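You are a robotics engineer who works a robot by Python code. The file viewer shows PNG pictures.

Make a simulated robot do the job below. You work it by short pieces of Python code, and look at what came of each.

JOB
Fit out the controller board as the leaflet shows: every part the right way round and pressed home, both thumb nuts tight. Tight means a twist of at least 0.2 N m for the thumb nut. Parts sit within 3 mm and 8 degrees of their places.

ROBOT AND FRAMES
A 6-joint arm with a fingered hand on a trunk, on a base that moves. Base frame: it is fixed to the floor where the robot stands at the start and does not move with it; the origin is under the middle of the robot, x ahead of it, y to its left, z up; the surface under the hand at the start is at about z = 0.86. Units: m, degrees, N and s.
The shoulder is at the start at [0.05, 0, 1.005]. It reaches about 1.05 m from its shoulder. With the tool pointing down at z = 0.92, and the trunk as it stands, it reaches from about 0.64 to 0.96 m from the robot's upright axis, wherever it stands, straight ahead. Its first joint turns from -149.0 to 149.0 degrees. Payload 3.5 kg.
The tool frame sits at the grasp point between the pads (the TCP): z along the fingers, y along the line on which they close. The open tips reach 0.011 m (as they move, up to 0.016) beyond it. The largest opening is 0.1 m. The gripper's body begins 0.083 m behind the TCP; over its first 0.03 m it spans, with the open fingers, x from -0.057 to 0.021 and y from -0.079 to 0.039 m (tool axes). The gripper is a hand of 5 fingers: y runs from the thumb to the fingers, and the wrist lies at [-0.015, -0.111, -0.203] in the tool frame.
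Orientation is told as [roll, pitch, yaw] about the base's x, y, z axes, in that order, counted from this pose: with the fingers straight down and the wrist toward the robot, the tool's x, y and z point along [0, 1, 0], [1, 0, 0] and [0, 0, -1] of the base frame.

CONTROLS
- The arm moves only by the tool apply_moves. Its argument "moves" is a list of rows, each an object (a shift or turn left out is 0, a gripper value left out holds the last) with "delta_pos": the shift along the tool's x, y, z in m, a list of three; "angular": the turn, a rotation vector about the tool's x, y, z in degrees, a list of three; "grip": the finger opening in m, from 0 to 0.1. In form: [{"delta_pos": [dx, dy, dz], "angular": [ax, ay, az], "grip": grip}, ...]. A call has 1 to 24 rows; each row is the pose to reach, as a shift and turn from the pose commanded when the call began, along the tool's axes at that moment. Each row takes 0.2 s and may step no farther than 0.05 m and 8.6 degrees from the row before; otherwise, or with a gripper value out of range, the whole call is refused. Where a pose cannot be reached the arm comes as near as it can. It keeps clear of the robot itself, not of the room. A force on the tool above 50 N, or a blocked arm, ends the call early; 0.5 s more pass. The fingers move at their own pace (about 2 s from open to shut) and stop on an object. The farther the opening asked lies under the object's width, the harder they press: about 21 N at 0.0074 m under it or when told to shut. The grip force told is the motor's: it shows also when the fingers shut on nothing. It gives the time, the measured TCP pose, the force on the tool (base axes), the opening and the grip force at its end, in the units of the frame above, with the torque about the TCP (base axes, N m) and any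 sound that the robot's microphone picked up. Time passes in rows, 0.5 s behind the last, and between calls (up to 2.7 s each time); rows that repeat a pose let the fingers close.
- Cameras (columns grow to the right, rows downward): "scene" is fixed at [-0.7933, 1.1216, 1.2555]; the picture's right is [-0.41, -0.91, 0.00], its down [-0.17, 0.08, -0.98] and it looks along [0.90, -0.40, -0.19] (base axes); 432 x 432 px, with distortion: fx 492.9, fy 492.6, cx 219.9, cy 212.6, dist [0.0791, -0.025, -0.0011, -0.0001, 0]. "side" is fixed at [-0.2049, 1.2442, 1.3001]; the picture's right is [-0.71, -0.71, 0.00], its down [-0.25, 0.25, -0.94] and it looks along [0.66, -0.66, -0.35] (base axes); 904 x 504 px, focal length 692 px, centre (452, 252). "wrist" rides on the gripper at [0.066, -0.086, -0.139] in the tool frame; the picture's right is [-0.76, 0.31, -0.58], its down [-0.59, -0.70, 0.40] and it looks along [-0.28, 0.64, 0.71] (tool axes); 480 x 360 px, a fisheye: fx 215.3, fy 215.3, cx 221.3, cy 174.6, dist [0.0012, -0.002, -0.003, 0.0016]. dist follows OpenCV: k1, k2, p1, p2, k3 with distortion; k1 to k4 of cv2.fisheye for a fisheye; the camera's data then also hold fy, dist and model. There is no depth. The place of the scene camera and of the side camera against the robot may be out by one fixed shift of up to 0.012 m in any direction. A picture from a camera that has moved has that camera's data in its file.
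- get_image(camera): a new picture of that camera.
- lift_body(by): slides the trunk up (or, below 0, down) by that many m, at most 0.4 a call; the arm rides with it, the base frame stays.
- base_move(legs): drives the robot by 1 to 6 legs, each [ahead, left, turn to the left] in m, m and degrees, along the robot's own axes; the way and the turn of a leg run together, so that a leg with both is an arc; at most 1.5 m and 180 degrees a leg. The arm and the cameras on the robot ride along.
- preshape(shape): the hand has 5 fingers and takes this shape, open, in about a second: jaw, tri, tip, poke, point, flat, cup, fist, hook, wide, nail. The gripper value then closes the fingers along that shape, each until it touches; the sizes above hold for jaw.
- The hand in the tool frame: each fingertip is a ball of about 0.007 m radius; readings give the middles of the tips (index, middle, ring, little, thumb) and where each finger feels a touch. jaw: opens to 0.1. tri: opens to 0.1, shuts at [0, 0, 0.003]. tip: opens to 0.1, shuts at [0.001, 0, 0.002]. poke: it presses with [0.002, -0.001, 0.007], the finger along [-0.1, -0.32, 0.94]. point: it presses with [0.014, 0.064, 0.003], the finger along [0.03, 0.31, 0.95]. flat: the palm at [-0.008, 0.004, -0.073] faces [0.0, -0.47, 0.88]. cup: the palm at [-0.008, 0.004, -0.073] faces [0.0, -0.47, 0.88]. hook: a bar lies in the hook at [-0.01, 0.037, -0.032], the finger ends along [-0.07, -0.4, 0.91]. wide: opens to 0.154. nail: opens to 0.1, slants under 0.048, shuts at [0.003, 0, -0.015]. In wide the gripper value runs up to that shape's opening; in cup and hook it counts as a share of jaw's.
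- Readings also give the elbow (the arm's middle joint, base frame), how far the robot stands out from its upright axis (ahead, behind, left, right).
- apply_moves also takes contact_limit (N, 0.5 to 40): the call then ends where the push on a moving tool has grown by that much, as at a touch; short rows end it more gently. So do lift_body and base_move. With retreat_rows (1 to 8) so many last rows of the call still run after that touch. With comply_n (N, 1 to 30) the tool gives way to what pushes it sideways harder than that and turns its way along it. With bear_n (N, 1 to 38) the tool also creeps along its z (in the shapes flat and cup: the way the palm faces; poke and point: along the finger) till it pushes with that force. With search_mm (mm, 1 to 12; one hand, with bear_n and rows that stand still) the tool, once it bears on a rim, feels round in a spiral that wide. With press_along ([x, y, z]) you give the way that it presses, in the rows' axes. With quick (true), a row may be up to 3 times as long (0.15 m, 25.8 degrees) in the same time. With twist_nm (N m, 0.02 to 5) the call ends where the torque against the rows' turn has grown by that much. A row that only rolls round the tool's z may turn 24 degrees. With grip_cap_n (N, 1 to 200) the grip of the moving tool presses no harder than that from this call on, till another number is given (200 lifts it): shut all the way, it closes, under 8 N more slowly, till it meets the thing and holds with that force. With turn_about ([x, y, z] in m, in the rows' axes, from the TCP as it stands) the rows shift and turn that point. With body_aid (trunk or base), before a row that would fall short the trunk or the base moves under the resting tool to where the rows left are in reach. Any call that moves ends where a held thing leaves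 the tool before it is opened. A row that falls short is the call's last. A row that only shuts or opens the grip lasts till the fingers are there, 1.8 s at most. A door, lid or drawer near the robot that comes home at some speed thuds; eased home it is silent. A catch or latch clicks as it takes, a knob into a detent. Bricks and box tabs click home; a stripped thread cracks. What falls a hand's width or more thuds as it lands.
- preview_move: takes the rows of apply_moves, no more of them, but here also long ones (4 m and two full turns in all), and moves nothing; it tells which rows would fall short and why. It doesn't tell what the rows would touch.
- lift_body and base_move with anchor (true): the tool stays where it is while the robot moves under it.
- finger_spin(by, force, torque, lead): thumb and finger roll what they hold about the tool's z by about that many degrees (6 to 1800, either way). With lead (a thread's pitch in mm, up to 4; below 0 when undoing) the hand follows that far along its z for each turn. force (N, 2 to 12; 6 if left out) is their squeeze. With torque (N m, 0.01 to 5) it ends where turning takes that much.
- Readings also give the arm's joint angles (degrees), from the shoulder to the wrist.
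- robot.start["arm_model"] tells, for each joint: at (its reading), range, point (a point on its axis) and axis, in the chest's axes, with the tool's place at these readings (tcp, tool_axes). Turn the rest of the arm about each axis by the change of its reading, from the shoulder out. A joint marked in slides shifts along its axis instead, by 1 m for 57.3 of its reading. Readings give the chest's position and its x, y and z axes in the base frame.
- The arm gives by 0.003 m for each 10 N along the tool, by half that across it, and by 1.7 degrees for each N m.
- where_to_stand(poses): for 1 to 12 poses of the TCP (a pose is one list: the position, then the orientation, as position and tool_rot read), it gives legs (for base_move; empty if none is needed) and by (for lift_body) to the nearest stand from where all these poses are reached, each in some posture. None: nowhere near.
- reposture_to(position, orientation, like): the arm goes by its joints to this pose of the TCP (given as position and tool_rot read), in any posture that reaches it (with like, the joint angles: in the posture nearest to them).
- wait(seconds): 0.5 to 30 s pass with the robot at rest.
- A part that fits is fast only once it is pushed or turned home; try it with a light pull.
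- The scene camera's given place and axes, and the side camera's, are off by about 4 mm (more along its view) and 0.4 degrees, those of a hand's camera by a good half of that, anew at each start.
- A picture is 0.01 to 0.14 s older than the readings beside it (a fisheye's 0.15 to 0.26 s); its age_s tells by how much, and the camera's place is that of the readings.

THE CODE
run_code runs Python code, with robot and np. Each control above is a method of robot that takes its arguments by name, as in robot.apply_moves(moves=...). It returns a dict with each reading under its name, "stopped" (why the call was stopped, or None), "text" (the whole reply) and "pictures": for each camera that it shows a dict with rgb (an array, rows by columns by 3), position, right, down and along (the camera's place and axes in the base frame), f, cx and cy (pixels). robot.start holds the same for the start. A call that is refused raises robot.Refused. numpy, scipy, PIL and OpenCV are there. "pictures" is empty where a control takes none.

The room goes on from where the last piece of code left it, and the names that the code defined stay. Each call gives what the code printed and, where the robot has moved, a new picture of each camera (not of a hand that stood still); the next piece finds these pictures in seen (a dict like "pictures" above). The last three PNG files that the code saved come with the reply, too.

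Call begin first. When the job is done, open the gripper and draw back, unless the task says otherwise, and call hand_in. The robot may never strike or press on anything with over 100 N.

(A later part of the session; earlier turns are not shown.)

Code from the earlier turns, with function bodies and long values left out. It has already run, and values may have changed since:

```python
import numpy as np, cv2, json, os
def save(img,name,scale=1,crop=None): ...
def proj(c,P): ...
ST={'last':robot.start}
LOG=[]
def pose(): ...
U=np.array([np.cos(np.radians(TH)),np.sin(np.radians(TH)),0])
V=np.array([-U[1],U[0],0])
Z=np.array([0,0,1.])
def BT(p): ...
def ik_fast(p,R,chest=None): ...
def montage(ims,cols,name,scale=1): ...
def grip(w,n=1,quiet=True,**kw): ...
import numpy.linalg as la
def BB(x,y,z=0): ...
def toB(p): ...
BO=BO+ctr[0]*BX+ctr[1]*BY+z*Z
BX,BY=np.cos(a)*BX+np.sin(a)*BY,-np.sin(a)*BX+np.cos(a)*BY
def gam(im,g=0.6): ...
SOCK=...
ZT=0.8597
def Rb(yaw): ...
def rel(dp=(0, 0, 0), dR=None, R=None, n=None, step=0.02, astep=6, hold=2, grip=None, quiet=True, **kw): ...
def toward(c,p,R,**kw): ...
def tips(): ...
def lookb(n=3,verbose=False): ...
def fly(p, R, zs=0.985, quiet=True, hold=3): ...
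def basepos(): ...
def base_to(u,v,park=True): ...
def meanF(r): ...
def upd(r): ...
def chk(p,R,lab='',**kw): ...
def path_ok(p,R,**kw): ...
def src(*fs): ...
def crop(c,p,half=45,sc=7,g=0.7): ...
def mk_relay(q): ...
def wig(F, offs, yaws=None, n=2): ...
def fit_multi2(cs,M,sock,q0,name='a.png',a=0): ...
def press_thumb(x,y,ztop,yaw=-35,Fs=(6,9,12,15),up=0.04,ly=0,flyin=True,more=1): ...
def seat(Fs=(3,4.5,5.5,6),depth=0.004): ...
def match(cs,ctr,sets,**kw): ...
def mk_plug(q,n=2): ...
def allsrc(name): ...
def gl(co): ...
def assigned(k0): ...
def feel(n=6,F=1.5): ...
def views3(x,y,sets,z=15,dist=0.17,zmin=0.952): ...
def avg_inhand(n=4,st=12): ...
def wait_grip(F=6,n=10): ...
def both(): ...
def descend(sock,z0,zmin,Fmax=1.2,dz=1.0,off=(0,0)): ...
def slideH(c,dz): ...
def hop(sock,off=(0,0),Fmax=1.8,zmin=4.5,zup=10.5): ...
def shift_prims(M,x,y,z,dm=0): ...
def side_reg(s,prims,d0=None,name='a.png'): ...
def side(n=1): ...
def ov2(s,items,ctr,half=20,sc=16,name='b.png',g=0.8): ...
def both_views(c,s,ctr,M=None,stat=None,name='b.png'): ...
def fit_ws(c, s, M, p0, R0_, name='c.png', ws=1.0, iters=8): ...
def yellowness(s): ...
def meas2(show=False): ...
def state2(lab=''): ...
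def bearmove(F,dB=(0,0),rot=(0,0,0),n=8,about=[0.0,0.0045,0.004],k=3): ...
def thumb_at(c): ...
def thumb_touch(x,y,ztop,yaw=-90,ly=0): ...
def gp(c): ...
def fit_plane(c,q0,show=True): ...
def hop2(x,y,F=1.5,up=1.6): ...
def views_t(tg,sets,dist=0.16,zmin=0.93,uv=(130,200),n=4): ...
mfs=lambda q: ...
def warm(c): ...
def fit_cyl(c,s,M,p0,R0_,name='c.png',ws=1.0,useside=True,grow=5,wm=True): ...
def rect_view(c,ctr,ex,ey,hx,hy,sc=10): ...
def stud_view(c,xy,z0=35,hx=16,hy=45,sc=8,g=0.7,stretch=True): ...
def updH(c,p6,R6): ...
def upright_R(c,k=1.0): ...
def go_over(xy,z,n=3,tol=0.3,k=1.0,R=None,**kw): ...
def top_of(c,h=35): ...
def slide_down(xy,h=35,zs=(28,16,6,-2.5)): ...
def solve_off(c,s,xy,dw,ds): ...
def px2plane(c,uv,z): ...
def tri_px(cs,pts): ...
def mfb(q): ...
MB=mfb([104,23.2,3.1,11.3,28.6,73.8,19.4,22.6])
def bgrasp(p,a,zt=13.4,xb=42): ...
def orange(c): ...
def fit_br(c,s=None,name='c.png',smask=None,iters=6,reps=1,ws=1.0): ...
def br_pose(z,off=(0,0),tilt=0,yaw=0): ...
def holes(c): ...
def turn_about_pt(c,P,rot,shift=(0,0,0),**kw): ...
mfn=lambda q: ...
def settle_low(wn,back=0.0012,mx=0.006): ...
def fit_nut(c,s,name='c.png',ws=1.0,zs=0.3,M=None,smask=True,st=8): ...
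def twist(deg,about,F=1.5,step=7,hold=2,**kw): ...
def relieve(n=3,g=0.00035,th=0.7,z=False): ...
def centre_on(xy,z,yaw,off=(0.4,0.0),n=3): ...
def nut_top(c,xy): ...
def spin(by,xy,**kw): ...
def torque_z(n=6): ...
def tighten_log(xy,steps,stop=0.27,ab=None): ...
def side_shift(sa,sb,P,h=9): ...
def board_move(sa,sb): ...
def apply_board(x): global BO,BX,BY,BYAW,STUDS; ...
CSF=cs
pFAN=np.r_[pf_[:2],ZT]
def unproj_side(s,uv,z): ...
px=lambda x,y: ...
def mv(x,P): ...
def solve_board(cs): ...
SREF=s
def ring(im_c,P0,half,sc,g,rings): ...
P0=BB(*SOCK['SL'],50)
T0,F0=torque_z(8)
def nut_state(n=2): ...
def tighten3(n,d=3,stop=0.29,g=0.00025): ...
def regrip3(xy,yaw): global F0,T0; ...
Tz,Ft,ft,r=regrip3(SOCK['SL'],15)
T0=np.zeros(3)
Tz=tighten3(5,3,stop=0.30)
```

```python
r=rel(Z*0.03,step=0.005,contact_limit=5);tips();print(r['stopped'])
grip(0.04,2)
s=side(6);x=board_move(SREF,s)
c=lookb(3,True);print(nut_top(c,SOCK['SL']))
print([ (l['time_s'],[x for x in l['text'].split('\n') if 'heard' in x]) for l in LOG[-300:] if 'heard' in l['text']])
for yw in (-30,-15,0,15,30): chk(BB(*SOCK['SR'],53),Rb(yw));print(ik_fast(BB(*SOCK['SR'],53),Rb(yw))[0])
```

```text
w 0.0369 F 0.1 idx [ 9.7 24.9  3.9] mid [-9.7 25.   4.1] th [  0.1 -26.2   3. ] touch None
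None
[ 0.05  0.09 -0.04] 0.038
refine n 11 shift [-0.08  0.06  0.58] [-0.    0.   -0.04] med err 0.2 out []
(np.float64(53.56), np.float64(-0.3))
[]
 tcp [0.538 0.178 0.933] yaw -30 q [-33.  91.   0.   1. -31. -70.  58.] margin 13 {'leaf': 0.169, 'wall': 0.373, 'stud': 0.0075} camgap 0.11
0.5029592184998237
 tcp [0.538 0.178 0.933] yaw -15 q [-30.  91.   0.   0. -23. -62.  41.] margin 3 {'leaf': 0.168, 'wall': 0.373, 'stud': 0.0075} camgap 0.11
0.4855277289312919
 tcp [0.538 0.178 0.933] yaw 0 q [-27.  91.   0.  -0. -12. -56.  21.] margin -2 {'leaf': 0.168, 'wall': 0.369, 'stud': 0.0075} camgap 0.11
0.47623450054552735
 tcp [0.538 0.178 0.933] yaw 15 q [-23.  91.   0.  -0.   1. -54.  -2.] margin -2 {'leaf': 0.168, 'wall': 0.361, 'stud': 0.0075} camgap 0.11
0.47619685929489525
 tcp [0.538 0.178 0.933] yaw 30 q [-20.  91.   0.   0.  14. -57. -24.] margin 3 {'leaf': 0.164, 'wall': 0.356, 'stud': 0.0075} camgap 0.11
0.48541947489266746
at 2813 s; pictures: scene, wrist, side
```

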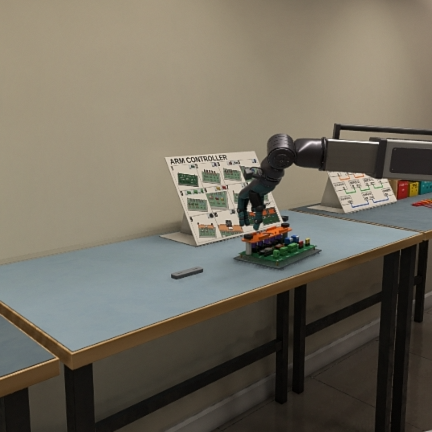

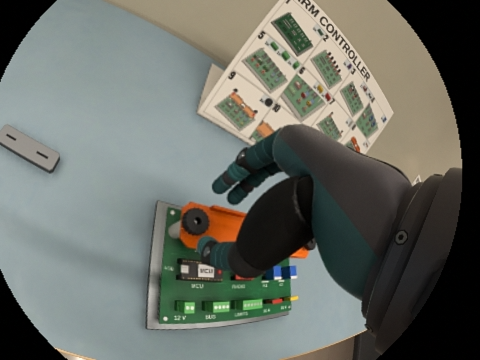

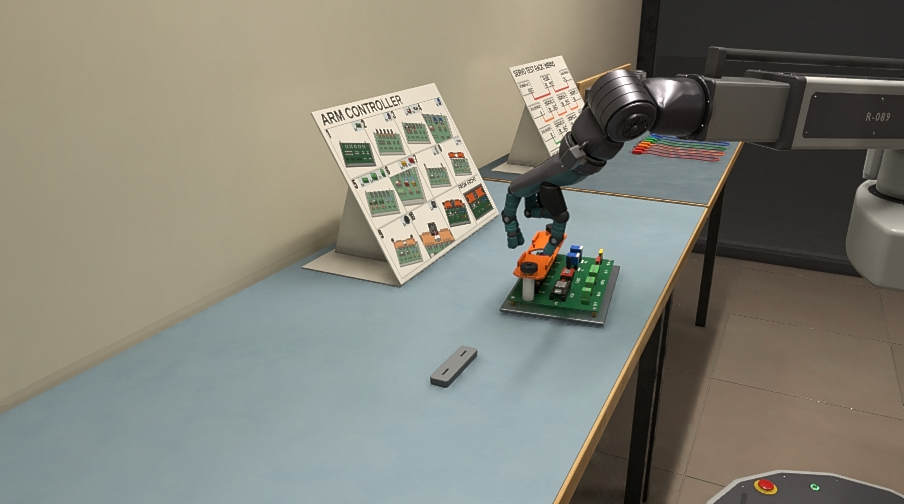

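```python
c=lookb(3);toward(c,BB(*SOCK['SL'],72),Rb(15),hold=3,step=0.01,contact_limit=4)
Tz,Ft,ft,r=regrip3(SOCK['SL'],15)
T0=np.zeros(3)
if la.norm(Ft[:2])<4: Tz=tighten3(8,2.5,stop=0.235)
if Tz is not None:
    nut_state(8);print(toB(pose()[0]).round(1))
    grip(0.038,3,grip_cap_n=200);tips()
```

```text
stud in tool [0.3 0.6 3. ] tcp z 53.1
[ 0.005 -0.008  0.001] [0.1  0.06 0.11]
yaw 14.9 Tz -0.001 Ftool [ 0.5 -0.3  0.2] w 0.0185 G 5.1 i [ 8.2 16.1  3.6] m [-8.5 16.3  4.4] t [  1.2 -18.1   3.1]
yaw 14.9 Tz 0.009 Ftool [1.  0.5 0. ] w 0.0163 G 12.1 i [ 8.8 14.   4.2] m [-8.7 15.3  3.5] t [ -0.1 -17.6   3.5]
yaw 14.9 Tz -0.031 Ftool [ 1.9 -0.4  0.1] w 0.0139 G 21.0 i [ 8.8 14.   4.2] m [-8.7 15.3  3.5] t [ -0.7 -17.3   2.9]
yaw 14.9 Tz -0.045 Ftool [ 1.9 -0.4 -0. ] w 0.0133 G 21.1 i [ 8.8 14.   4.2] m [-8.7 15.3  3.5] t [ -0.7 -17.3   2.9]
yaw 12.5 Tz 0.01 Ftool [ 3.3 -2.3 -0.2] w 0.0135 G 20.5 i [ 8.8 14.   4.2] m [-8.7 15.3  3.5] t [ -0.7 -17.3   2.9]
yaw 10.0 Tz 0.0 Ftool [ 2.2 -0.3 -0.5] w 0.0141 G 20.9 i [ 7.8 14.5  4.5] m [-8.5 15.1  4. ] t [ -1.1 -16.4   3.4]
yaw 7.7 Tz 0.06 Ftool [-0.4  0.2  0.3] w 0.0145 G 21.2 i [ 7.8 14.5  4.5] m [-8.5 15.1  4. ] t [ -2.1 -16.5   3.1]
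yaw 5.1 Tz 0.085 Ftool [-1.9  0.2  0.1] w 0.0131 G 18.6 i [ 8.8 13.3  3.7] m [-10.7  14.5   3.9] t [ -0.9 -16.8   2.5]
yaw 2.7 Tz 0.16 Ftool [ 0.8  2.1 -0.1] w 0.0131 G 20.7 i [ 8.2 14.   4.1] m [-7.6 15.6  3.9] t [ -1.1 -16.6   3.2]
yaw 0.7 Tz 0.225 Ftool [1.9 2.4 0. ] w 0.0128 G 20.3 i [ 7.6 14.2  4.5] m [-7.6 15.6  3.9] t [ -1.1 -16.6   3.2]
yaw -2.2 Tz 0.195 Ftool [-1.8 -0.8  0.2] w 0.013 G 19.9 i [10.2 12.2  3.9] m [-9.8 14.6  2.7] t [  1.4 -16.5   2.9]
yaw -4.6 Tz 0.195 Ftool [-0.2 -1.3  0.1] w 0.0118 G 17.7 i [10.2 12.2  3.9] m [-9.4 15.5  2.3] t [  0.1 -17.3   2.1]
yaw -4.7 Tz 0.19 Ftool [0.1 0.1 0.1] w 0.0128 G 18.1 i [ 9.6 13.2  3.1] m [-7.7 15.5  4.3] t [  0.1 -17.3   2.1]
[-93.8  39.   53.7]
  w 0.0368 F 0.1 idx [ 9.1 26.3  4. ] mid [-8.  26.2  4.9] th [  0.1 -27.6   3.1] touch None
at 2852 s; pictures: scene, wrist, side
```

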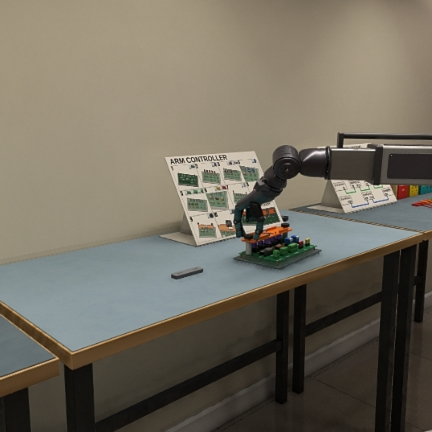

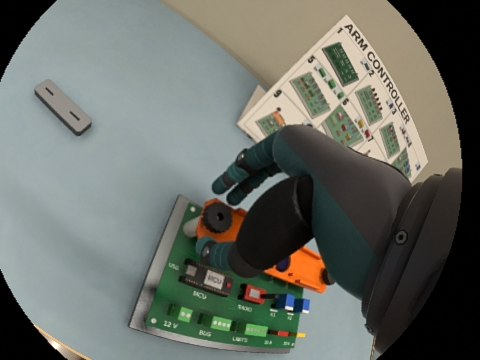

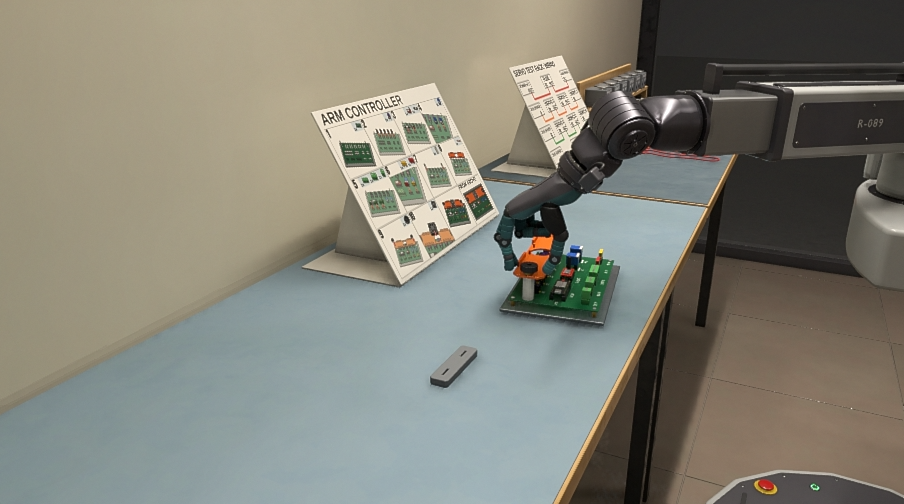

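```python
def unwrap_nut(c,xy,r_=12.0,z0=42,z1=55,sc=3,zs=10):
    a=np.radians(np.arange(0,360,1/sc));z=np.arange(z1,z0,-1/zs);A,Zz=np.meshgrid(a,z)
    P=BO+((xy[0]+r_*np.cos(A.ravel()))[:,None]*BX+(xy[1]+r_*np.sin(A.ravel()))[:,None]*BY+Zz.ravel()[:,None]*Z)/1000
    uv=proj(c,P).reshape(*A.shape,2).astype(np.float32)
    return cv2.remap(c['rgb'],uv[...,0],uv[...,1],cv2.INTER_CUBIC)
def polar_nut(c,xy,z,r0=8,r1=16,sc=3,rs=14):
    a=np.radians(np.arange(0,360,1/sc));rr=np.arange(r1,r0,-1/rs);A,Rr=np.meshgrid(a,rr)
    P=BO+((xy[0]+(Rr*np.cos(A)).ravel())[:,None]*BX+(xy[1]+(Rr*np.sin(A)).ravel())[:,None]*BY+z*Z)/1000
    uv=proj(c,P).reshape(*A.shape,2).astype(np.float32)
    return cv2.remap(c['rgb'],uv[...,0],uv[...,1],cv2.INTER_CUBIC)
cA=lookb(8,True)
montage([gam(unwrap_nut(cA,SOCK['SL']),0.5),gam(polar_nut(cA,SOCK['SL'],53),0.6),gam(polar_nut(cA,SOCK['SL'],45.5),0.6)],1,'a.png')
save(crop(cA,P0,30,12,0.5),'b.png',1)
```

```text
refine n 12 shift [ 0.23 -0.07 -0.14] [-0.    0.01 -0.03] med err 0.18 out []
at 2852 s; pictures: a.png, b.png
```

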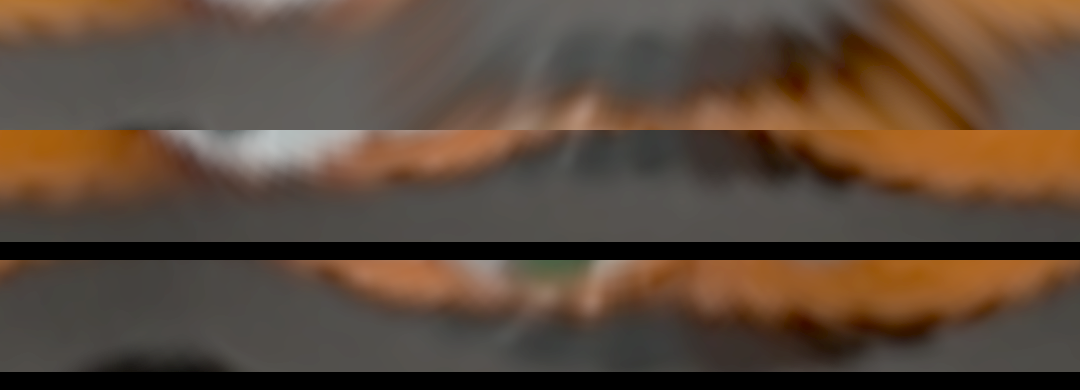

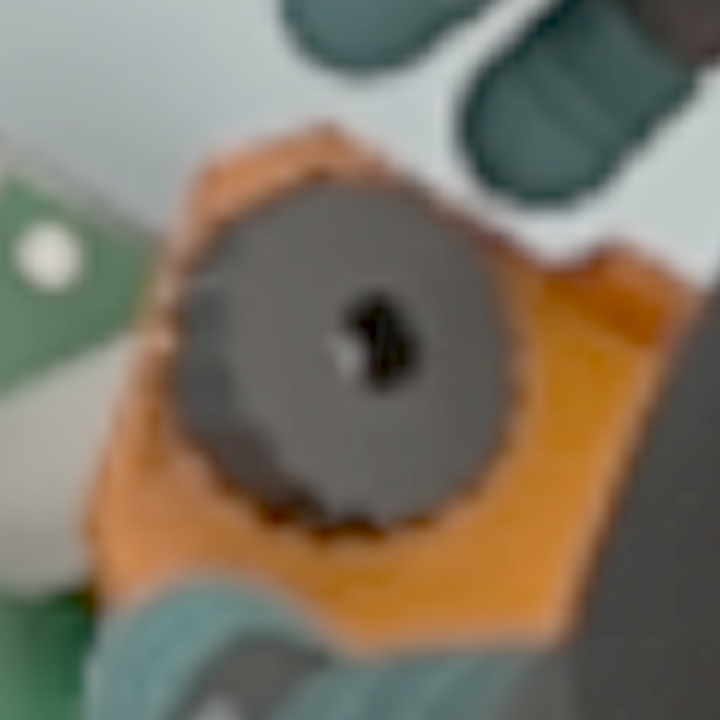

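```python
from scipy.ndimage import gaussian_filter1d as gf1
def knurl(c,xy,N=18):
    d=np.array(c['position'])-BB(*xy,50);ac=np.degrees(np.arctan2(d@BY,d@BX))%360;out=[]
    a=np.arange(0,360,1/3)
    for z,ctr,hw in((45.5,ac+65,45),(45.5,ac-45,35),(53,ac+135,40)):
        im=polar_nut(c,xy,z,10.5,14.5).astype(float)[...,0].mean(0);im=im-gf1(im,30,mode='wrap')
        w_=np.clip(1-(((a-ctr+180)%360-180)/hw)**2,0,None);q=(im*w_*np.exp(-1j*N*np.radians(a))).sum()/w_.sum()
        out.append((round(float(-np.degrees(np.angle(q))/N),1),round(float(abs(q)),2)))
    return out
for N in(16,18,20,24): print(N,knurl(cA,SOCK['SL'],N))
print(knurl(lookb(8),SOCK['SL']))
```

```text
16 [(6.4, 2.05), (-4.1, 2.85), (-0.3, 1.33)]
18 [(-2.5, 2.05), (-1.8, 3.43), (0.3, 1.38)]
20 [(8.3, 1.18), (-0.5, 3.65), (0.7, 0.95)]
24 [(3.5, 0.23), (1.0, 2.24), (5.9, 0.11)]
[(-2.6, 1.97), (-1.8, 3.21), (0.3, 1.34)]
at 2852 s; pictures: none, as the robot has not moved
```

```python
def tighten4(xy,n,d=2.5,stop=0.27):
    for k in range(n):
        R=pose()[1];Ft=R.T@meanF(ST['last']);sh=np.clip(Ft*0.00025,-0.0008,0.0008)*(np.abs(Ft)>0.8);ax=R.T@-Z
        r=upd(robot.apply_moves(moves=[{'angular':(ax*d*j/2).tolist(),'delta_pos':(sh*j/2).tolist()} for j in (1,2,2)]));st=r['stopped']
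        Tz,Ft,ft,r=nut_state(2)
        if st or la.norm(Ft[:2])>5.5 or abs(ft[4,0])>5.5 or min(ft[0,1],ft[1,1])-ft[4,1]<25 or r['grasp_force']<8:
            print('guard',st);return None
        print('      knurl',knurl(lookb(4),xy))
        if Tz>stop: break
    return Tz
Tz,Ft,ft,r=regrip3(SOCK['SL'],15);print(knurl(lookb(4),SOCK['SL']))
T0=np.zeros(3)
if la.norm(Ft[:2])<4: Tz=tighten4(SOCK['SL'],9,2.5,stop=0.265)
if Tz is not None: nut_state(6)
grip(0.038,3,grip_cap_n=200);tips()
c=centre_on(SOCK['SL'],53.5,-4.6);print(knurl(lookb(8),SOCK['SL']))
```

```text
stud in tool [-0.1  0.2  2.6] tcp z 52.7
[ 0.    -0.004  0.014] [-0.02  0.06 -0.14]
yaw 14.8 Tz -0.024 Ftool [-0.2 -0.2 -0.6] w 0.0174 G 3.3 i [ 9.1 15.2  3.8] m [-8.  15.8  3.8] t [ -0.4 -19.4   4.1]
yaw 14.8 Tz -0.004 Ftool [ 1.1  0.  -0.3] w 0.0167 G 8.6 i [ 7.3 14.5  3.9] m [-8.7 14.6  4. ] t [ -0.2 -17.6   2. ]
yaw 14.8 Tz -0.009 Ftool [ 1.3 -0.5  0.1] w 0.0173 G 14.7 i [ 9.1 14.1  3.8] m [-8.7 14.6  4. ] t [  1.7 -17.5   3.4]
[(-3.9, 0.75), (-1.6, 0.71), (2.4, 1.13)]
yaw 12.5 Tz 0.02 Ftool [ 0.7 -0.3 -0.5] w 0.0172 G 14.6 i [ 8.2 14.1  2.9] m [-8.7 14.6  4. ] t [ -0.2 -17.    3.1]
      knurl [(-4.6, 0.81), (0.9, 1.52), (1.3, 1.66)]
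yaw 9.8 Tz 0.035 Ftool [ 2.3 -0.9 -0.6] w 0.0131 G 20.1 i [ 9.3 12.8  3.2] m [-10.8  12.5   2.1] t [ -1.7 -16.6   2.6]
      knurl [(-7.9, 1.88), (2.0, 3.07), (-4.9, 0.24)]
yaw 7.6 Tz 0.005 Ftool [ 0.9  0.3 -0.6] w 0.0139 G 20.7 i [ 8.2 12.7  4.5] m [-11.4  13.8   3. ] t [ -1.7 -16.6   2.6]
      knurl [(-7.2, 1.51), (2.5, 3.07), (2.9, 1.21)]
yaw 5.0 Tz 0.045 Ftool [ 3.4 -0.6 -0.3] w 0.0123 G 19.0 i [ 9.5 12.4  3.3] m [-10.9  13.3   2.2] t [ -1.8 -16.9   2.7]
      knurl [(9.6, 1.45), (-0.8, 3.62), (2.5, 1.29)]
yaw 2.7 Tz 0.085 Ftool [-1.4  2.5 -0.5] w 0.0123 G 18.4 i [ 7.7 13.2  3.1] m [-7.9 14.9  3.7] t [ -1.8 -16.9   2.7]
      knurl [(8.1, 1.86), (-0.5, 3.25), (-0.0, 1.52)]
yaw 0.1 Tz 0.175 Ftool [-1.4  0.3 -0.6] w 0.0128 G 19.1 i [ 7.3 12.4  3.8] m [-8.4 14.3  4.1] t [ -0.9 -17.    2.8]
      knurl [(3.0, 1.44), (-1.0, 3.26), (1.4, 1.11)]
yaw -1.9 Tz 0.265 Ftool [ 0.8  2.5 -0.9] w 0.013 G 20.1 i [ 8.8 12.9  2.7] m [-9.1 15.   3.6] t [  0.6 -16.9   3.5]
      knurl [(-4.7, 1.44), (-1.0, 2.82), (-0.2, 1.84)]
yaw -4.4 Tz 0.27 Ftool [ 1.1 -0.4 -0.9] w 0.0129 G 19.0 i [ 7.8 11.7  2.7] m [-9.1 15.   3.6] t [  0.6 -16.9   3.5]
      knurl [(-8.4, 1.56), (-2.7, 3.0), (-1.5, 1.4)]
yaw -4.5 Tz 0.26 Ftool [ 1.5 -0.9 -0.7] w 0.0125 G 18.2 i [ 8.1 12.1  2.7] m [-9.7 13.7  4.5] t [  0.2 -18.5   2.8]
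  w 0.0392 F 0.1 idx [ 9.2 25.3  3.1] mid [-8.9 26.8  3.9] th [ -0.5 -26.4   3.2] touch None
stud in tool [0.7 0.1 2.9] tcp z 53.4
[(-4.6, 1.41), (-0.1, 3.21), (-0.7, 1.91)]
at 2885 s; pictures: scene, wrist, side
```

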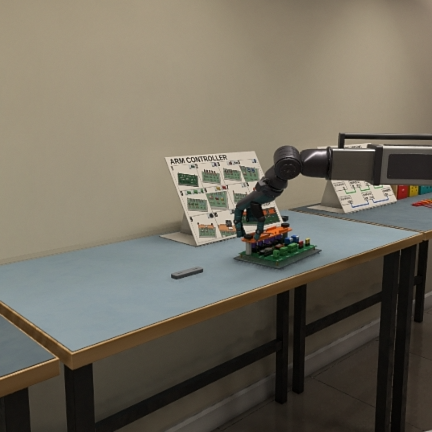

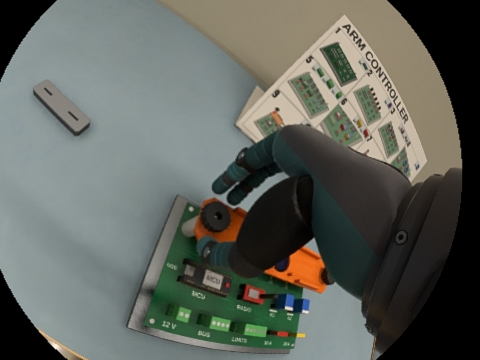

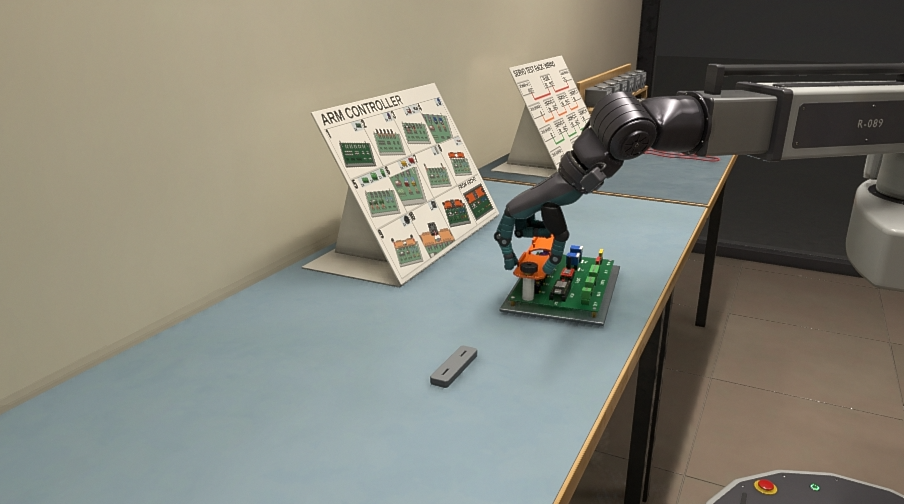

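```python
r=rel(Z*0.05,step=0.006,contact_limit=5);tips();print(r['stopped'])
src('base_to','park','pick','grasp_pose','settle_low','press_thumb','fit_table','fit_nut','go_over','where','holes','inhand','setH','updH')
print(ST['last']['text'])
```

```text
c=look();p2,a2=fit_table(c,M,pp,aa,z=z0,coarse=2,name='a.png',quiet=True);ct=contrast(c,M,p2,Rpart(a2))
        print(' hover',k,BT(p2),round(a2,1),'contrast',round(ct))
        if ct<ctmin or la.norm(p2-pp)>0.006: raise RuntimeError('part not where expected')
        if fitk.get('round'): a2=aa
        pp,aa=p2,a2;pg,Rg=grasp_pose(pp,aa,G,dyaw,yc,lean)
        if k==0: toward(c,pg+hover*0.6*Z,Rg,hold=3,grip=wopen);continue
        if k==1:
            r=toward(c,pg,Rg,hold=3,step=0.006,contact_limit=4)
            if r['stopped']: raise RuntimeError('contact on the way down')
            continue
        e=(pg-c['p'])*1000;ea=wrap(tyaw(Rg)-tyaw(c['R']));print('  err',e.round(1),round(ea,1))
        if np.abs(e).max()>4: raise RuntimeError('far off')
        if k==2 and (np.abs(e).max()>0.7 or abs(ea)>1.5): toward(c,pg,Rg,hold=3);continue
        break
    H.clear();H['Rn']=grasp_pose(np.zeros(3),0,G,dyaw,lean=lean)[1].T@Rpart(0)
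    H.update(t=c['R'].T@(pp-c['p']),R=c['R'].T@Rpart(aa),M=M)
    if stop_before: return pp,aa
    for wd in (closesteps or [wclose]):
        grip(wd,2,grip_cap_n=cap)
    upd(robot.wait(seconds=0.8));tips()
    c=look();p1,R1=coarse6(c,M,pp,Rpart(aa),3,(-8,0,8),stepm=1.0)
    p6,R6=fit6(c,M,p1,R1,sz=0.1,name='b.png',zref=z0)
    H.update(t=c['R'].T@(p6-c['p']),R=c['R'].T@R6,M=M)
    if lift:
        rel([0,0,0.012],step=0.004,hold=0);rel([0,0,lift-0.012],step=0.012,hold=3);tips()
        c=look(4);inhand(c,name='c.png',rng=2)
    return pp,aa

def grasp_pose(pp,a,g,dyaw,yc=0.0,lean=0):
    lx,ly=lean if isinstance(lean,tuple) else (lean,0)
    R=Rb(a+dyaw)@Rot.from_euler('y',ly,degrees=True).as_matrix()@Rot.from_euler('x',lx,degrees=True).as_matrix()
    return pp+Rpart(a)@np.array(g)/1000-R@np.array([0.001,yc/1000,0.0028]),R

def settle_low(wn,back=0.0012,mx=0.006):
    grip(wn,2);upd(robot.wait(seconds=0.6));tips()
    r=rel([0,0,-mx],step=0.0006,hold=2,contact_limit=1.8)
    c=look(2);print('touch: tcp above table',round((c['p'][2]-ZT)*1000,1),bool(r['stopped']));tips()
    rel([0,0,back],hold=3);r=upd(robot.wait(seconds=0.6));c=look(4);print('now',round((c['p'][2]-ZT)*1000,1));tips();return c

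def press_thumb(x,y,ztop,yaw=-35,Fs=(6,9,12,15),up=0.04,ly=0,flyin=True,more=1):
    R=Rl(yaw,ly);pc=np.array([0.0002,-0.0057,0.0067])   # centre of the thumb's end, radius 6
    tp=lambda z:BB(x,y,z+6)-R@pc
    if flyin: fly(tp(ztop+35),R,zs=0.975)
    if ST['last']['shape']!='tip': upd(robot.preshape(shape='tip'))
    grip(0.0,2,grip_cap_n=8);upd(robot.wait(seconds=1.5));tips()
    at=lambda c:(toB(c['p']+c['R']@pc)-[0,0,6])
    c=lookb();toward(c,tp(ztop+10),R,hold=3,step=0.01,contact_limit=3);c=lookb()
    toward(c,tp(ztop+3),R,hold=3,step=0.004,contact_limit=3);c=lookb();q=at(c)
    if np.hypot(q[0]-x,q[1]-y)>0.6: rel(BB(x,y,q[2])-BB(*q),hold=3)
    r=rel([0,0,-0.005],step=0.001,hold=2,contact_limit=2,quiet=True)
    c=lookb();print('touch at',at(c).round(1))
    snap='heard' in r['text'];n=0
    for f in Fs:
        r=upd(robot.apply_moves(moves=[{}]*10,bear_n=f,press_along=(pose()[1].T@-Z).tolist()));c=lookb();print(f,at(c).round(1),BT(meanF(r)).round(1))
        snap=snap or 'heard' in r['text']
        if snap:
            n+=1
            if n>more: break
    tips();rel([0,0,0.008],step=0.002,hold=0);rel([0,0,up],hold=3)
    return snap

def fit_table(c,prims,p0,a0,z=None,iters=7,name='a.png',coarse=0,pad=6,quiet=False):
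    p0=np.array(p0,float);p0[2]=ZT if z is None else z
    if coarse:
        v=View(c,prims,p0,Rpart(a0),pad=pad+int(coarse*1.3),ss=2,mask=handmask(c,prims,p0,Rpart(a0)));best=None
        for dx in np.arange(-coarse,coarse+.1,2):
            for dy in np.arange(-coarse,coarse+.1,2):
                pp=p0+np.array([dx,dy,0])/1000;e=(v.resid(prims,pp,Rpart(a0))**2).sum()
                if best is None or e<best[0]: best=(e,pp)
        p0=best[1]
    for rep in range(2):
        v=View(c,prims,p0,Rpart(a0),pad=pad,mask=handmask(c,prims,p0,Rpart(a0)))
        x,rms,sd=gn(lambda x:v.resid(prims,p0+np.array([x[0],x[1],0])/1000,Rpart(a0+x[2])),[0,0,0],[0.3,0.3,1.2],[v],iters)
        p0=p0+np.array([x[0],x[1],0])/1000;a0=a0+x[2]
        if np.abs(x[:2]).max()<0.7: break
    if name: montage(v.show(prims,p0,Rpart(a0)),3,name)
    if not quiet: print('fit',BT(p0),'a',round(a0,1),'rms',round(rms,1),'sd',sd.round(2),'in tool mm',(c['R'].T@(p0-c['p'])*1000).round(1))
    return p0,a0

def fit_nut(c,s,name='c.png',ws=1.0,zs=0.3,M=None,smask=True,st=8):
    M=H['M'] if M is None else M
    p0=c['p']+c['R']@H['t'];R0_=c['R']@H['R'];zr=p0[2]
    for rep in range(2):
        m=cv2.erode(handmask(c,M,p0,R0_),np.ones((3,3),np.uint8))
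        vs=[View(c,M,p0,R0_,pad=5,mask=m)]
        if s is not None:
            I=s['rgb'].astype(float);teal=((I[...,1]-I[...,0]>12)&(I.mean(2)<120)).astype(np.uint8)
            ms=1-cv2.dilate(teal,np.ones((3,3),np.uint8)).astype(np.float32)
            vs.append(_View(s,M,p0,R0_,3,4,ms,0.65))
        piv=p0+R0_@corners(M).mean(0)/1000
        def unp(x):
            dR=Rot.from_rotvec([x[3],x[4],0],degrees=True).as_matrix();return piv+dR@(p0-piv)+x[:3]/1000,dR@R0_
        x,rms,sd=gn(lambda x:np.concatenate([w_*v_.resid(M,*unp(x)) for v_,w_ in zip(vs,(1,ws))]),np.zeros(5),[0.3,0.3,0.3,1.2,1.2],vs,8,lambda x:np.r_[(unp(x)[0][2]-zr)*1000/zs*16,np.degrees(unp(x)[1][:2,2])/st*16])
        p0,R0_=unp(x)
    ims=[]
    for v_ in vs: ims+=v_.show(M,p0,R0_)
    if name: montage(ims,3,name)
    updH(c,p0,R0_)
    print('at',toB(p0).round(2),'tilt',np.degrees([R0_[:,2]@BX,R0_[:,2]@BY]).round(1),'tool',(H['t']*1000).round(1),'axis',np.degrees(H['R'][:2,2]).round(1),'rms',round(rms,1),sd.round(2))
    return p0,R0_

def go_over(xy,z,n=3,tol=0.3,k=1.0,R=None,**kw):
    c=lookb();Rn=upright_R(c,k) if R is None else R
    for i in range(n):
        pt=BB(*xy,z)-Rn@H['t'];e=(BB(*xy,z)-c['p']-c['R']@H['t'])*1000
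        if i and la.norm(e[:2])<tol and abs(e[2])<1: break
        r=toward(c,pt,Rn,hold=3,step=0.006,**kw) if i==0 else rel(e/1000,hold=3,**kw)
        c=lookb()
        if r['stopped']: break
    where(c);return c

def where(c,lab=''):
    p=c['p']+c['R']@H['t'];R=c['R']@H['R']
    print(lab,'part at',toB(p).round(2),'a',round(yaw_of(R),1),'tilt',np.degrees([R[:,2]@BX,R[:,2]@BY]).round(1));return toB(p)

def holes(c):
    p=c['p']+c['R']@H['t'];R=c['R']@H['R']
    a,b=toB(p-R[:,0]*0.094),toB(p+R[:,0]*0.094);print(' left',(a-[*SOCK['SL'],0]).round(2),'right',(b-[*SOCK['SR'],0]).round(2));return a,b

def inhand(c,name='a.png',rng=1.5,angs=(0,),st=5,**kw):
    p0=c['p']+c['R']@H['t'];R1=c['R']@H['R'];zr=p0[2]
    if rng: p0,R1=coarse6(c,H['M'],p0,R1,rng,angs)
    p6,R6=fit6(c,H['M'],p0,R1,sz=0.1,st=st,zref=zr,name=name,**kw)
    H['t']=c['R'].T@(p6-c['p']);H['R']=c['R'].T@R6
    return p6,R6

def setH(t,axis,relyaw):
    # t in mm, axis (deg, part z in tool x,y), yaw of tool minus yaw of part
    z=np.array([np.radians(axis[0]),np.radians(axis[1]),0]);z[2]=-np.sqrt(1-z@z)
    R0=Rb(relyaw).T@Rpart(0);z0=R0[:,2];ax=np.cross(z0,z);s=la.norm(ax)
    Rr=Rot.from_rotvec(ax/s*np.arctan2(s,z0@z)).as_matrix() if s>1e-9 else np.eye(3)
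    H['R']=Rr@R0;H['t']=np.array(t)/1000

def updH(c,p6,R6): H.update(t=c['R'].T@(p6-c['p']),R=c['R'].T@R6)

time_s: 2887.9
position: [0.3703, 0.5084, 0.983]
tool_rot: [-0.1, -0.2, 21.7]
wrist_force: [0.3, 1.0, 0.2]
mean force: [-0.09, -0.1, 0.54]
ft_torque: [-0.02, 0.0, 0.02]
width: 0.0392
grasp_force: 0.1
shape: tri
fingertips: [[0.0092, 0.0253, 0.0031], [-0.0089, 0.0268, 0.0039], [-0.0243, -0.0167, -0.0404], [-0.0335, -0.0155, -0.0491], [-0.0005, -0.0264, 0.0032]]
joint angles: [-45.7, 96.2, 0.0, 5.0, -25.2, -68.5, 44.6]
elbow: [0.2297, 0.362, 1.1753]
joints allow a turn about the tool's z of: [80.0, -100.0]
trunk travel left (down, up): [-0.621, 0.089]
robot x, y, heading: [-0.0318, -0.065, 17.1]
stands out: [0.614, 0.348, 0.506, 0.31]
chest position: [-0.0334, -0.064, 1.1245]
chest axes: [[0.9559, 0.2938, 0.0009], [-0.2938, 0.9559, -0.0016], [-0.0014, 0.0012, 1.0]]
at 2888 s; pictures: scene, wrist, side
```

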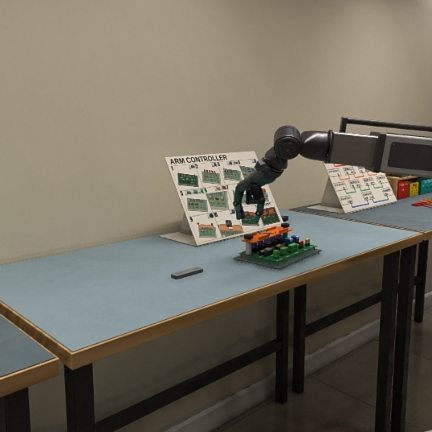

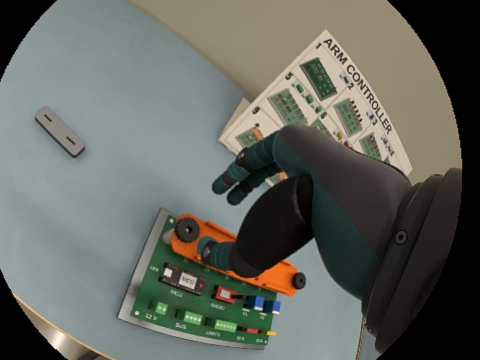

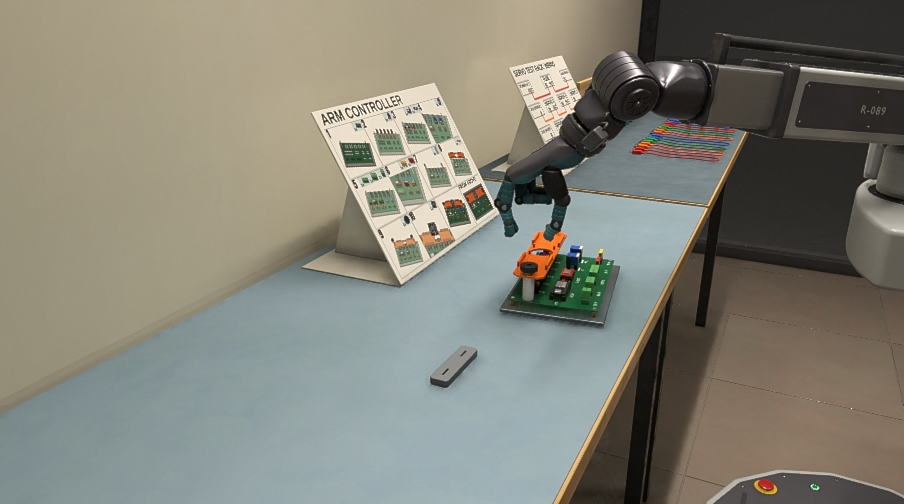

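```python
rel(Z*0.02)
b,hd=basepos();base_to(-0.086,b[1],park=False)
for yw in (-20,-10,0,5): print(yw,ik_fast(BB(*SOCK['SR'],53),Rb(yw))[0],ik_fast(BB(*SOCK['SR'],110),Rb(yw))[0])
R=Rb(2);print(path_ok(BB(*SOCK['SR'],110),R))
fly(BB(*SOCK['SR'],100),R,zs=0.99)
c=lookb(3,True);toward(c,BB(*SOCK['SR'],72),R,hold=3,step=0.01,contact_limit=4)
c=lookb(4,True);s=side(4);P1=BB(*SOCK['SR'],50)
print(nut_top(c,SOCK['SR']))
montage([ring(c,P1,45,6,0.6,[(*SOCK['SR'],53,12)]),ring(s,P1,45,6,0.6,[(*SOCK['SR'],53,12)])],2,'a.png')
```

```text
base (array([-0.0824, -0.0512]), 16.9) tcp [0.48   0.365  1.0048]
-20 0.5200720367436857 0.5243742864515274
-10 0.511551780687105 0.5159250848843956
0 0.5068939099952707 0.5113070553777997
5 0.5060995450065741 0.510519557259743
[0.195  0.368  0.0468 0.0279 0.2319 0.0433 0.0357]
refine n 10 shift [-0.52 -0.87  0.92] [-0.02  0.01 -0.  ] med err 0.07 out []
refine n 10 shift [-0.24  0.19  0.86] [-0.    0.   -0.01] med err 0.06 out []
(np.float64(54.45), np.float64(-0.33))
at 2895 s; pictures: scene, wrist, side, a.png
```

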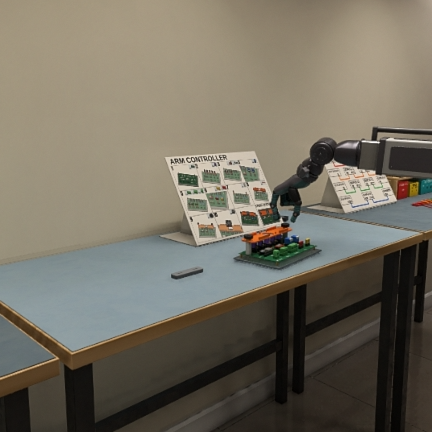

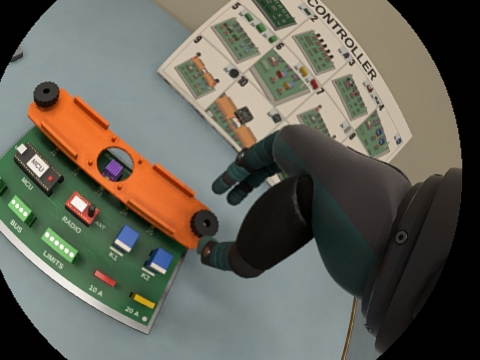

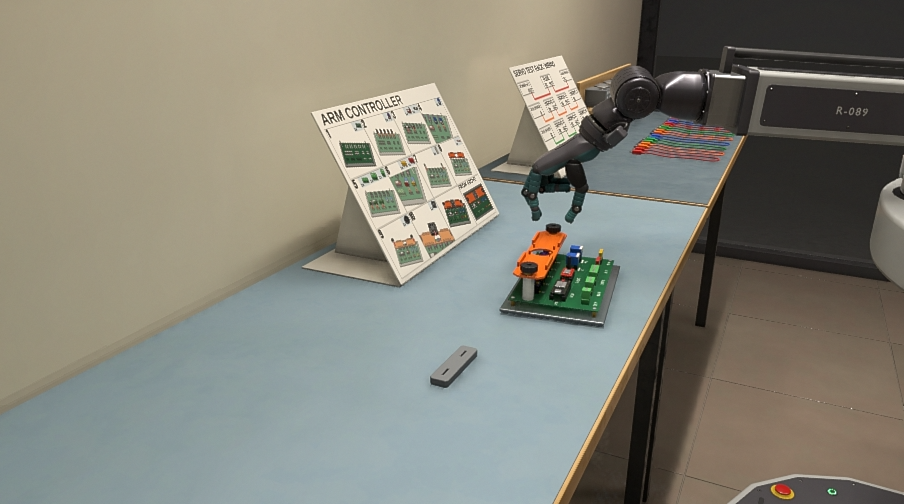

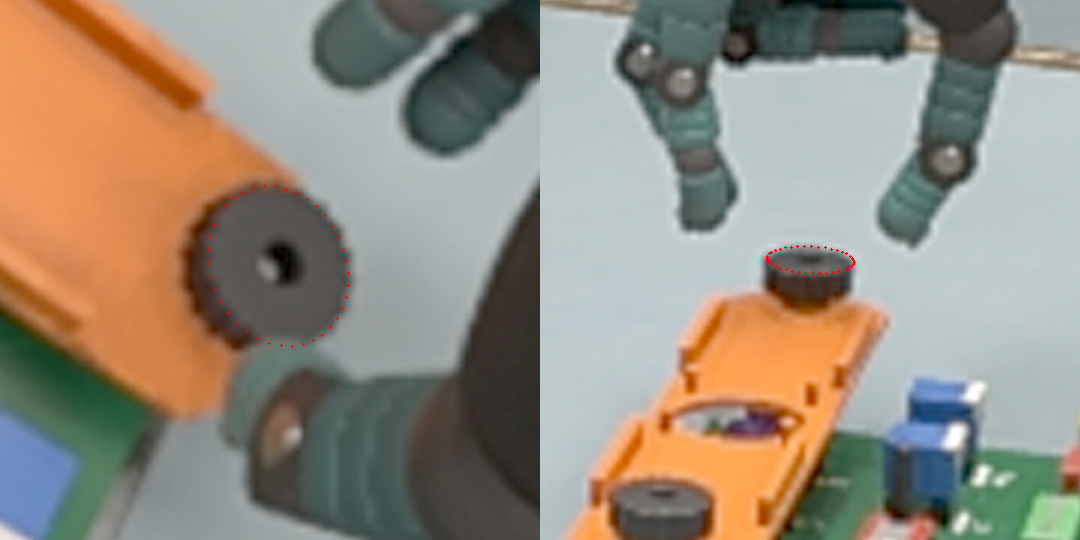

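```python
c=centre_on(SOCK['SR'],53.1,2,off=(0,0.3));kA=knurl(lookb(8),SOCK['SR']);print(kA)
Tz,Ft,ft,r=regrip3(SOCK['SR'],2)
T0=np.zeros(3)
if la.norm(Ft[:2])<4: Tz=tighten4(SOCK['SR'],10,2.5,stop=0.26)
if Tz is not None: nut_state(6)
grip(0.036,3,grip_cap_n=200);tips()
c=centre_on(SOCK['SR'],53.1,2,off=(0,0.3));print(kA,knurl(lookb(8),SOCK['SR']))
x=board_move(SREF,side(6))
```

```text
stud in tool [-0.2  0.2  2.7] tcp z 52.8
[(8.6, 3.01), (7.6, 3.05), (-8.2, 3.79)]
stud in tool [0.4 0.3 3.4] tcp z 53.5
[-0.02   0.005 -0.008] [ 0.02 -0.05 -0.1 ]
yaw 2.0 Tz -0.032 Ftool [-0.2 -0.   0.2] w 0.0176 G 5.0 i [ 8.9 14.6  4. ] m [-8.2 15.4  3. ] t [ -0.4 -19.    2.4]
yaw 2.0 Tz -0.003 Ftool [-0.5 -1.   0. ] w 0.0194 G 12.0 i [ 8.9 14.6  4. ] m [-9.  14.1  3. ] t [  0.1 -17.8   3. ]
yaw 2.0 Tz -0.042 Ftool [-0.8 -1.4  0.4] w 0.0161 G 20.4 i [ 8.8 14.3  4.7] m [-8.  14.5  3.2] t [ -0.4 -16.6   3.4]
yaw -0.4 Tz -0.005 Ftool [ 1.4 -1.8 -0.1] w 0.016 G 21.0 i [ 8.8 14.3  4.7] m [-8.  14.5  3.2] t [ -0.4 -16.6   3.4]
      knurl [(5.2, 1.43), (7.3, 3.48), (-8.4, 3.88)]
yaw -3.0 Tz 0.01 Ftool [0.8 0.1 0.1] w 0.016 G 20.6 i [ 8.8 14.3  4.7] m [-8.  14.5  3.2] t [ -0.4 -16.6   3.4]
      knurl [(1.8, 1.45), (7.5, 3.21), (-7.3, 3.53)]
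yaw -5.3 Tz 0.04 Ftool [ 3.1  1.1 -0. ] w 0.0134 G 21.1 i [10.2 13.2  3.8] m [-9.5 15.5  3. ] t [ -1.4 -16.9   2.5]
      knurl [(0.2, 1.6), (6.7, 3.41), (-8.0, 2.49)]
yaw -8.0 Tz 0.115 Ftool [ 2.8  1.5 -0.1] w 0.0134 G 21.3 i [ 9.1 12.9  3.4] m [-10.7  16.    3.2] t [ -1.3 -16.6   3.2]
      knurl [(-5.6, 1.87), (7.4, 3.05), (-8.2, 3.27)]
yaw -10.4 Tz 0.11 Ftool [ 2.4  0.7 -0.5] w 0.013 G 20.2 i [ 8.9 11.9  3.1] m [-10.   14.9   3. ] t [  0.7 -17.4   3.3]
      knurl [(7.6, 2.11), (7.3, 3.58), (-8.4, 2.62)]
yaw -12.6 Tz 0.135 Ftool [ 2.1  2.9 -0.4] w 0.0138 G 20.7 i [ 8.  12.   2.3] m [-10.1  16.4   4.4] t [ -0.6 -17.2   3.3]
      knurl [(2.4, 2.3), (5.6, 3.42), (-7.1, 3.94)]
yaw -15.3 Tz 0.145 Ftool [2.1 2.  0.2] w 0.0128 G 20.4 i [ 8.5 11.8  3.2] m [-7.2 14.4  2.9] t [ -1.8 -16.4   3.2]
      knurl [(1.1, 2.15), (6.7, 3.25), (-8.0, 3.98)]
yaw -17.7 Tz 0.14 Ftool [-1.3  0.1  0.3] w 0.0127 G 18.8 i [ 8.5 11.8  3.2] m [-7.1 15.2  2.7] t [ -1.7 -17.3   3.4]
      knurl [(-3.6, 2.28), (5.5, 4.04), (-8.0, 4.12)]
yaw -20.1 Tz 0.2 Ftool [-0.9 -1.3  0.1] w 0.0132 G 20.7 i [ 7.5 10.4  2.7] m [-10.   16.    2.7] t [ -0.1 -16.8   2.6]
      knurl [(-9.5, 1.88), (6.2, 3.33), (-9.2, 4.81)]
yaw -22.5 Tz 0.255 Ftool [ 2.1  1.4 -0.2] w 0.0132 G 19.9 i [ 9.1 10.7  3. ] m [-10.   16.    2.7] t [  0.4 -17.    2. ]
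      knurl [(9.2, 1.84), (5.8, 3.04), (-8.8, 2.96)]
yaw -22.7 Tz 0.195 Ftool [ 2.3  1.5 -0.1] w 0.0133 G 20.5 i [ 9.1 10.7  3. ] m [-9.1 16.7  3. ] t [ -0.9 -16.9   2.5]
  w 0.0369 F 0.1 idx [ 9.5 25.   3.9] mid [-8.9 25.5  3.3] th [ -0.4 -26.3   3.6] touch None
stud in tool [0.3 0.9 3.9] tcp z 54.0
[(8.6, 3.01), (7.6, 3.05), (-8.2, 3.79)] [(8.6, 2.77), (7.0, 3.67), (-8.6, 4.53)]
[ 0.05  0.08 -0.11] 0.079
at 2939 s; pictures: scene, wrist, side
```

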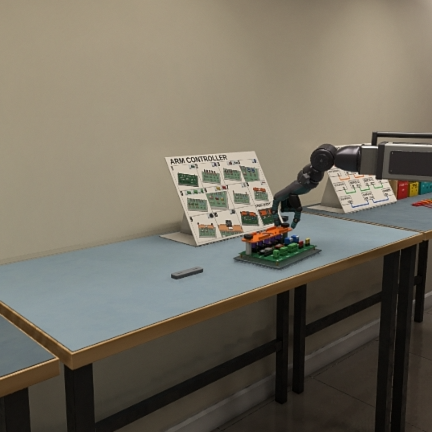

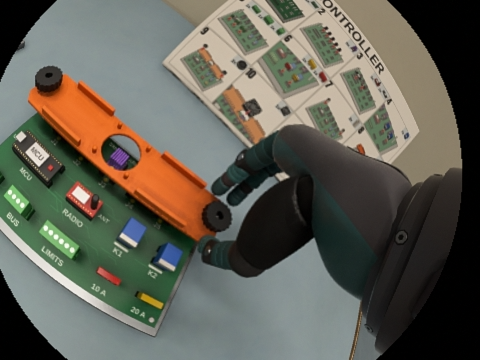

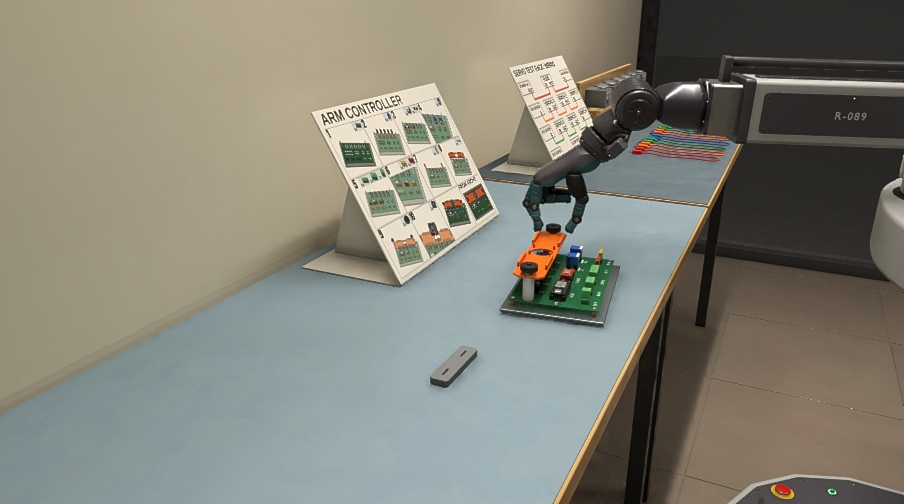

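```python
r=rel(Z*0.06,step=0.006,contact_limit=5);tips();print(r['stopped'])
print(pFAN,BT(pFAN))
ims=[crop(c_,pFAN,35,7,0.5) for c_ in CSF]+[gam(rect_view(c_,np.r_[pFAN[:2],ZT+0.012],-V,U,35,35,7),0.5) for c_ in CSF]
montage(ims,3,'a.png')
print(MB[:3] if isinstance(MB,list) else MB);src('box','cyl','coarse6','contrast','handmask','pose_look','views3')
```

```text
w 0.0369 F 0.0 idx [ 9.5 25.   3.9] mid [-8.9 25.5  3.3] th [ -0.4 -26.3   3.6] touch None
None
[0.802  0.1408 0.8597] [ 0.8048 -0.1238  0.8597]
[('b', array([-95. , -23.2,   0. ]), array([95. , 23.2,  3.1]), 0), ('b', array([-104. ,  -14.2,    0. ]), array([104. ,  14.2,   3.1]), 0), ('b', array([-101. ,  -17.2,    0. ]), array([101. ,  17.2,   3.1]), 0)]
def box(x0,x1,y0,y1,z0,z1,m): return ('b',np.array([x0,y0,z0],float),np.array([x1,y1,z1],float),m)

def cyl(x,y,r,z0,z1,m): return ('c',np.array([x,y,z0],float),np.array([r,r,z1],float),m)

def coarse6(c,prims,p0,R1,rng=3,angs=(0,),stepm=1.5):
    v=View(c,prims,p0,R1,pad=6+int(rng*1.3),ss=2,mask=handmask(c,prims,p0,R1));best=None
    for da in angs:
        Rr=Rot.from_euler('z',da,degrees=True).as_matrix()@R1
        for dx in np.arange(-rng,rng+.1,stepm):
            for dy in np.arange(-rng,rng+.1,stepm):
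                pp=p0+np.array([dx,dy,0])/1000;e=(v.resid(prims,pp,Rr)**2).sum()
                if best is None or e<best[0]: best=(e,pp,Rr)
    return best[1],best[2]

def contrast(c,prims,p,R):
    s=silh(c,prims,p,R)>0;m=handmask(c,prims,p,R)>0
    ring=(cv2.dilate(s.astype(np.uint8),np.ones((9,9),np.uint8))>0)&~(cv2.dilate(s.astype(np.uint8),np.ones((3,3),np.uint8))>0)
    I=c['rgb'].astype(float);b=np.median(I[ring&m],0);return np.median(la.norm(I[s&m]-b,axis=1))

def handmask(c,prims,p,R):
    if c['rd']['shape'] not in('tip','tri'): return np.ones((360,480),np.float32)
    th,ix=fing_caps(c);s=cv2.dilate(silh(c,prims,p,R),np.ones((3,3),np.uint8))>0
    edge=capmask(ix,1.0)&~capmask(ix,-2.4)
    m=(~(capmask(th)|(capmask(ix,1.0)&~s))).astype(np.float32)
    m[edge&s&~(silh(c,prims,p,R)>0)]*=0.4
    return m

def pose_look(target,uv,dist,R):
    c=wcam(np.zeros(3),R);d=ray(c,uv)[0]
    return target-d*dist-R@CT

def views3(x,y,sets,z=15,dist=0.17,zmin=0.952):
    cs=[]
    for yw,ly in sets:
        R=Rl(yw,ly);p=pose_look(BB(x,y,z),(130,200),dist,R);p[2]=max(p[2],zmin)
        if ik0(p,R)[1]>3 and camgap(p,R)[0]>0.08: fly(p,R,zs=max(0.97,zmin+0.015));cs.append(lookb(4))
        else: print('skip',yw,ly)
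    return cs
at 2942 s; pictures: scene, wrist, side, a.png
```

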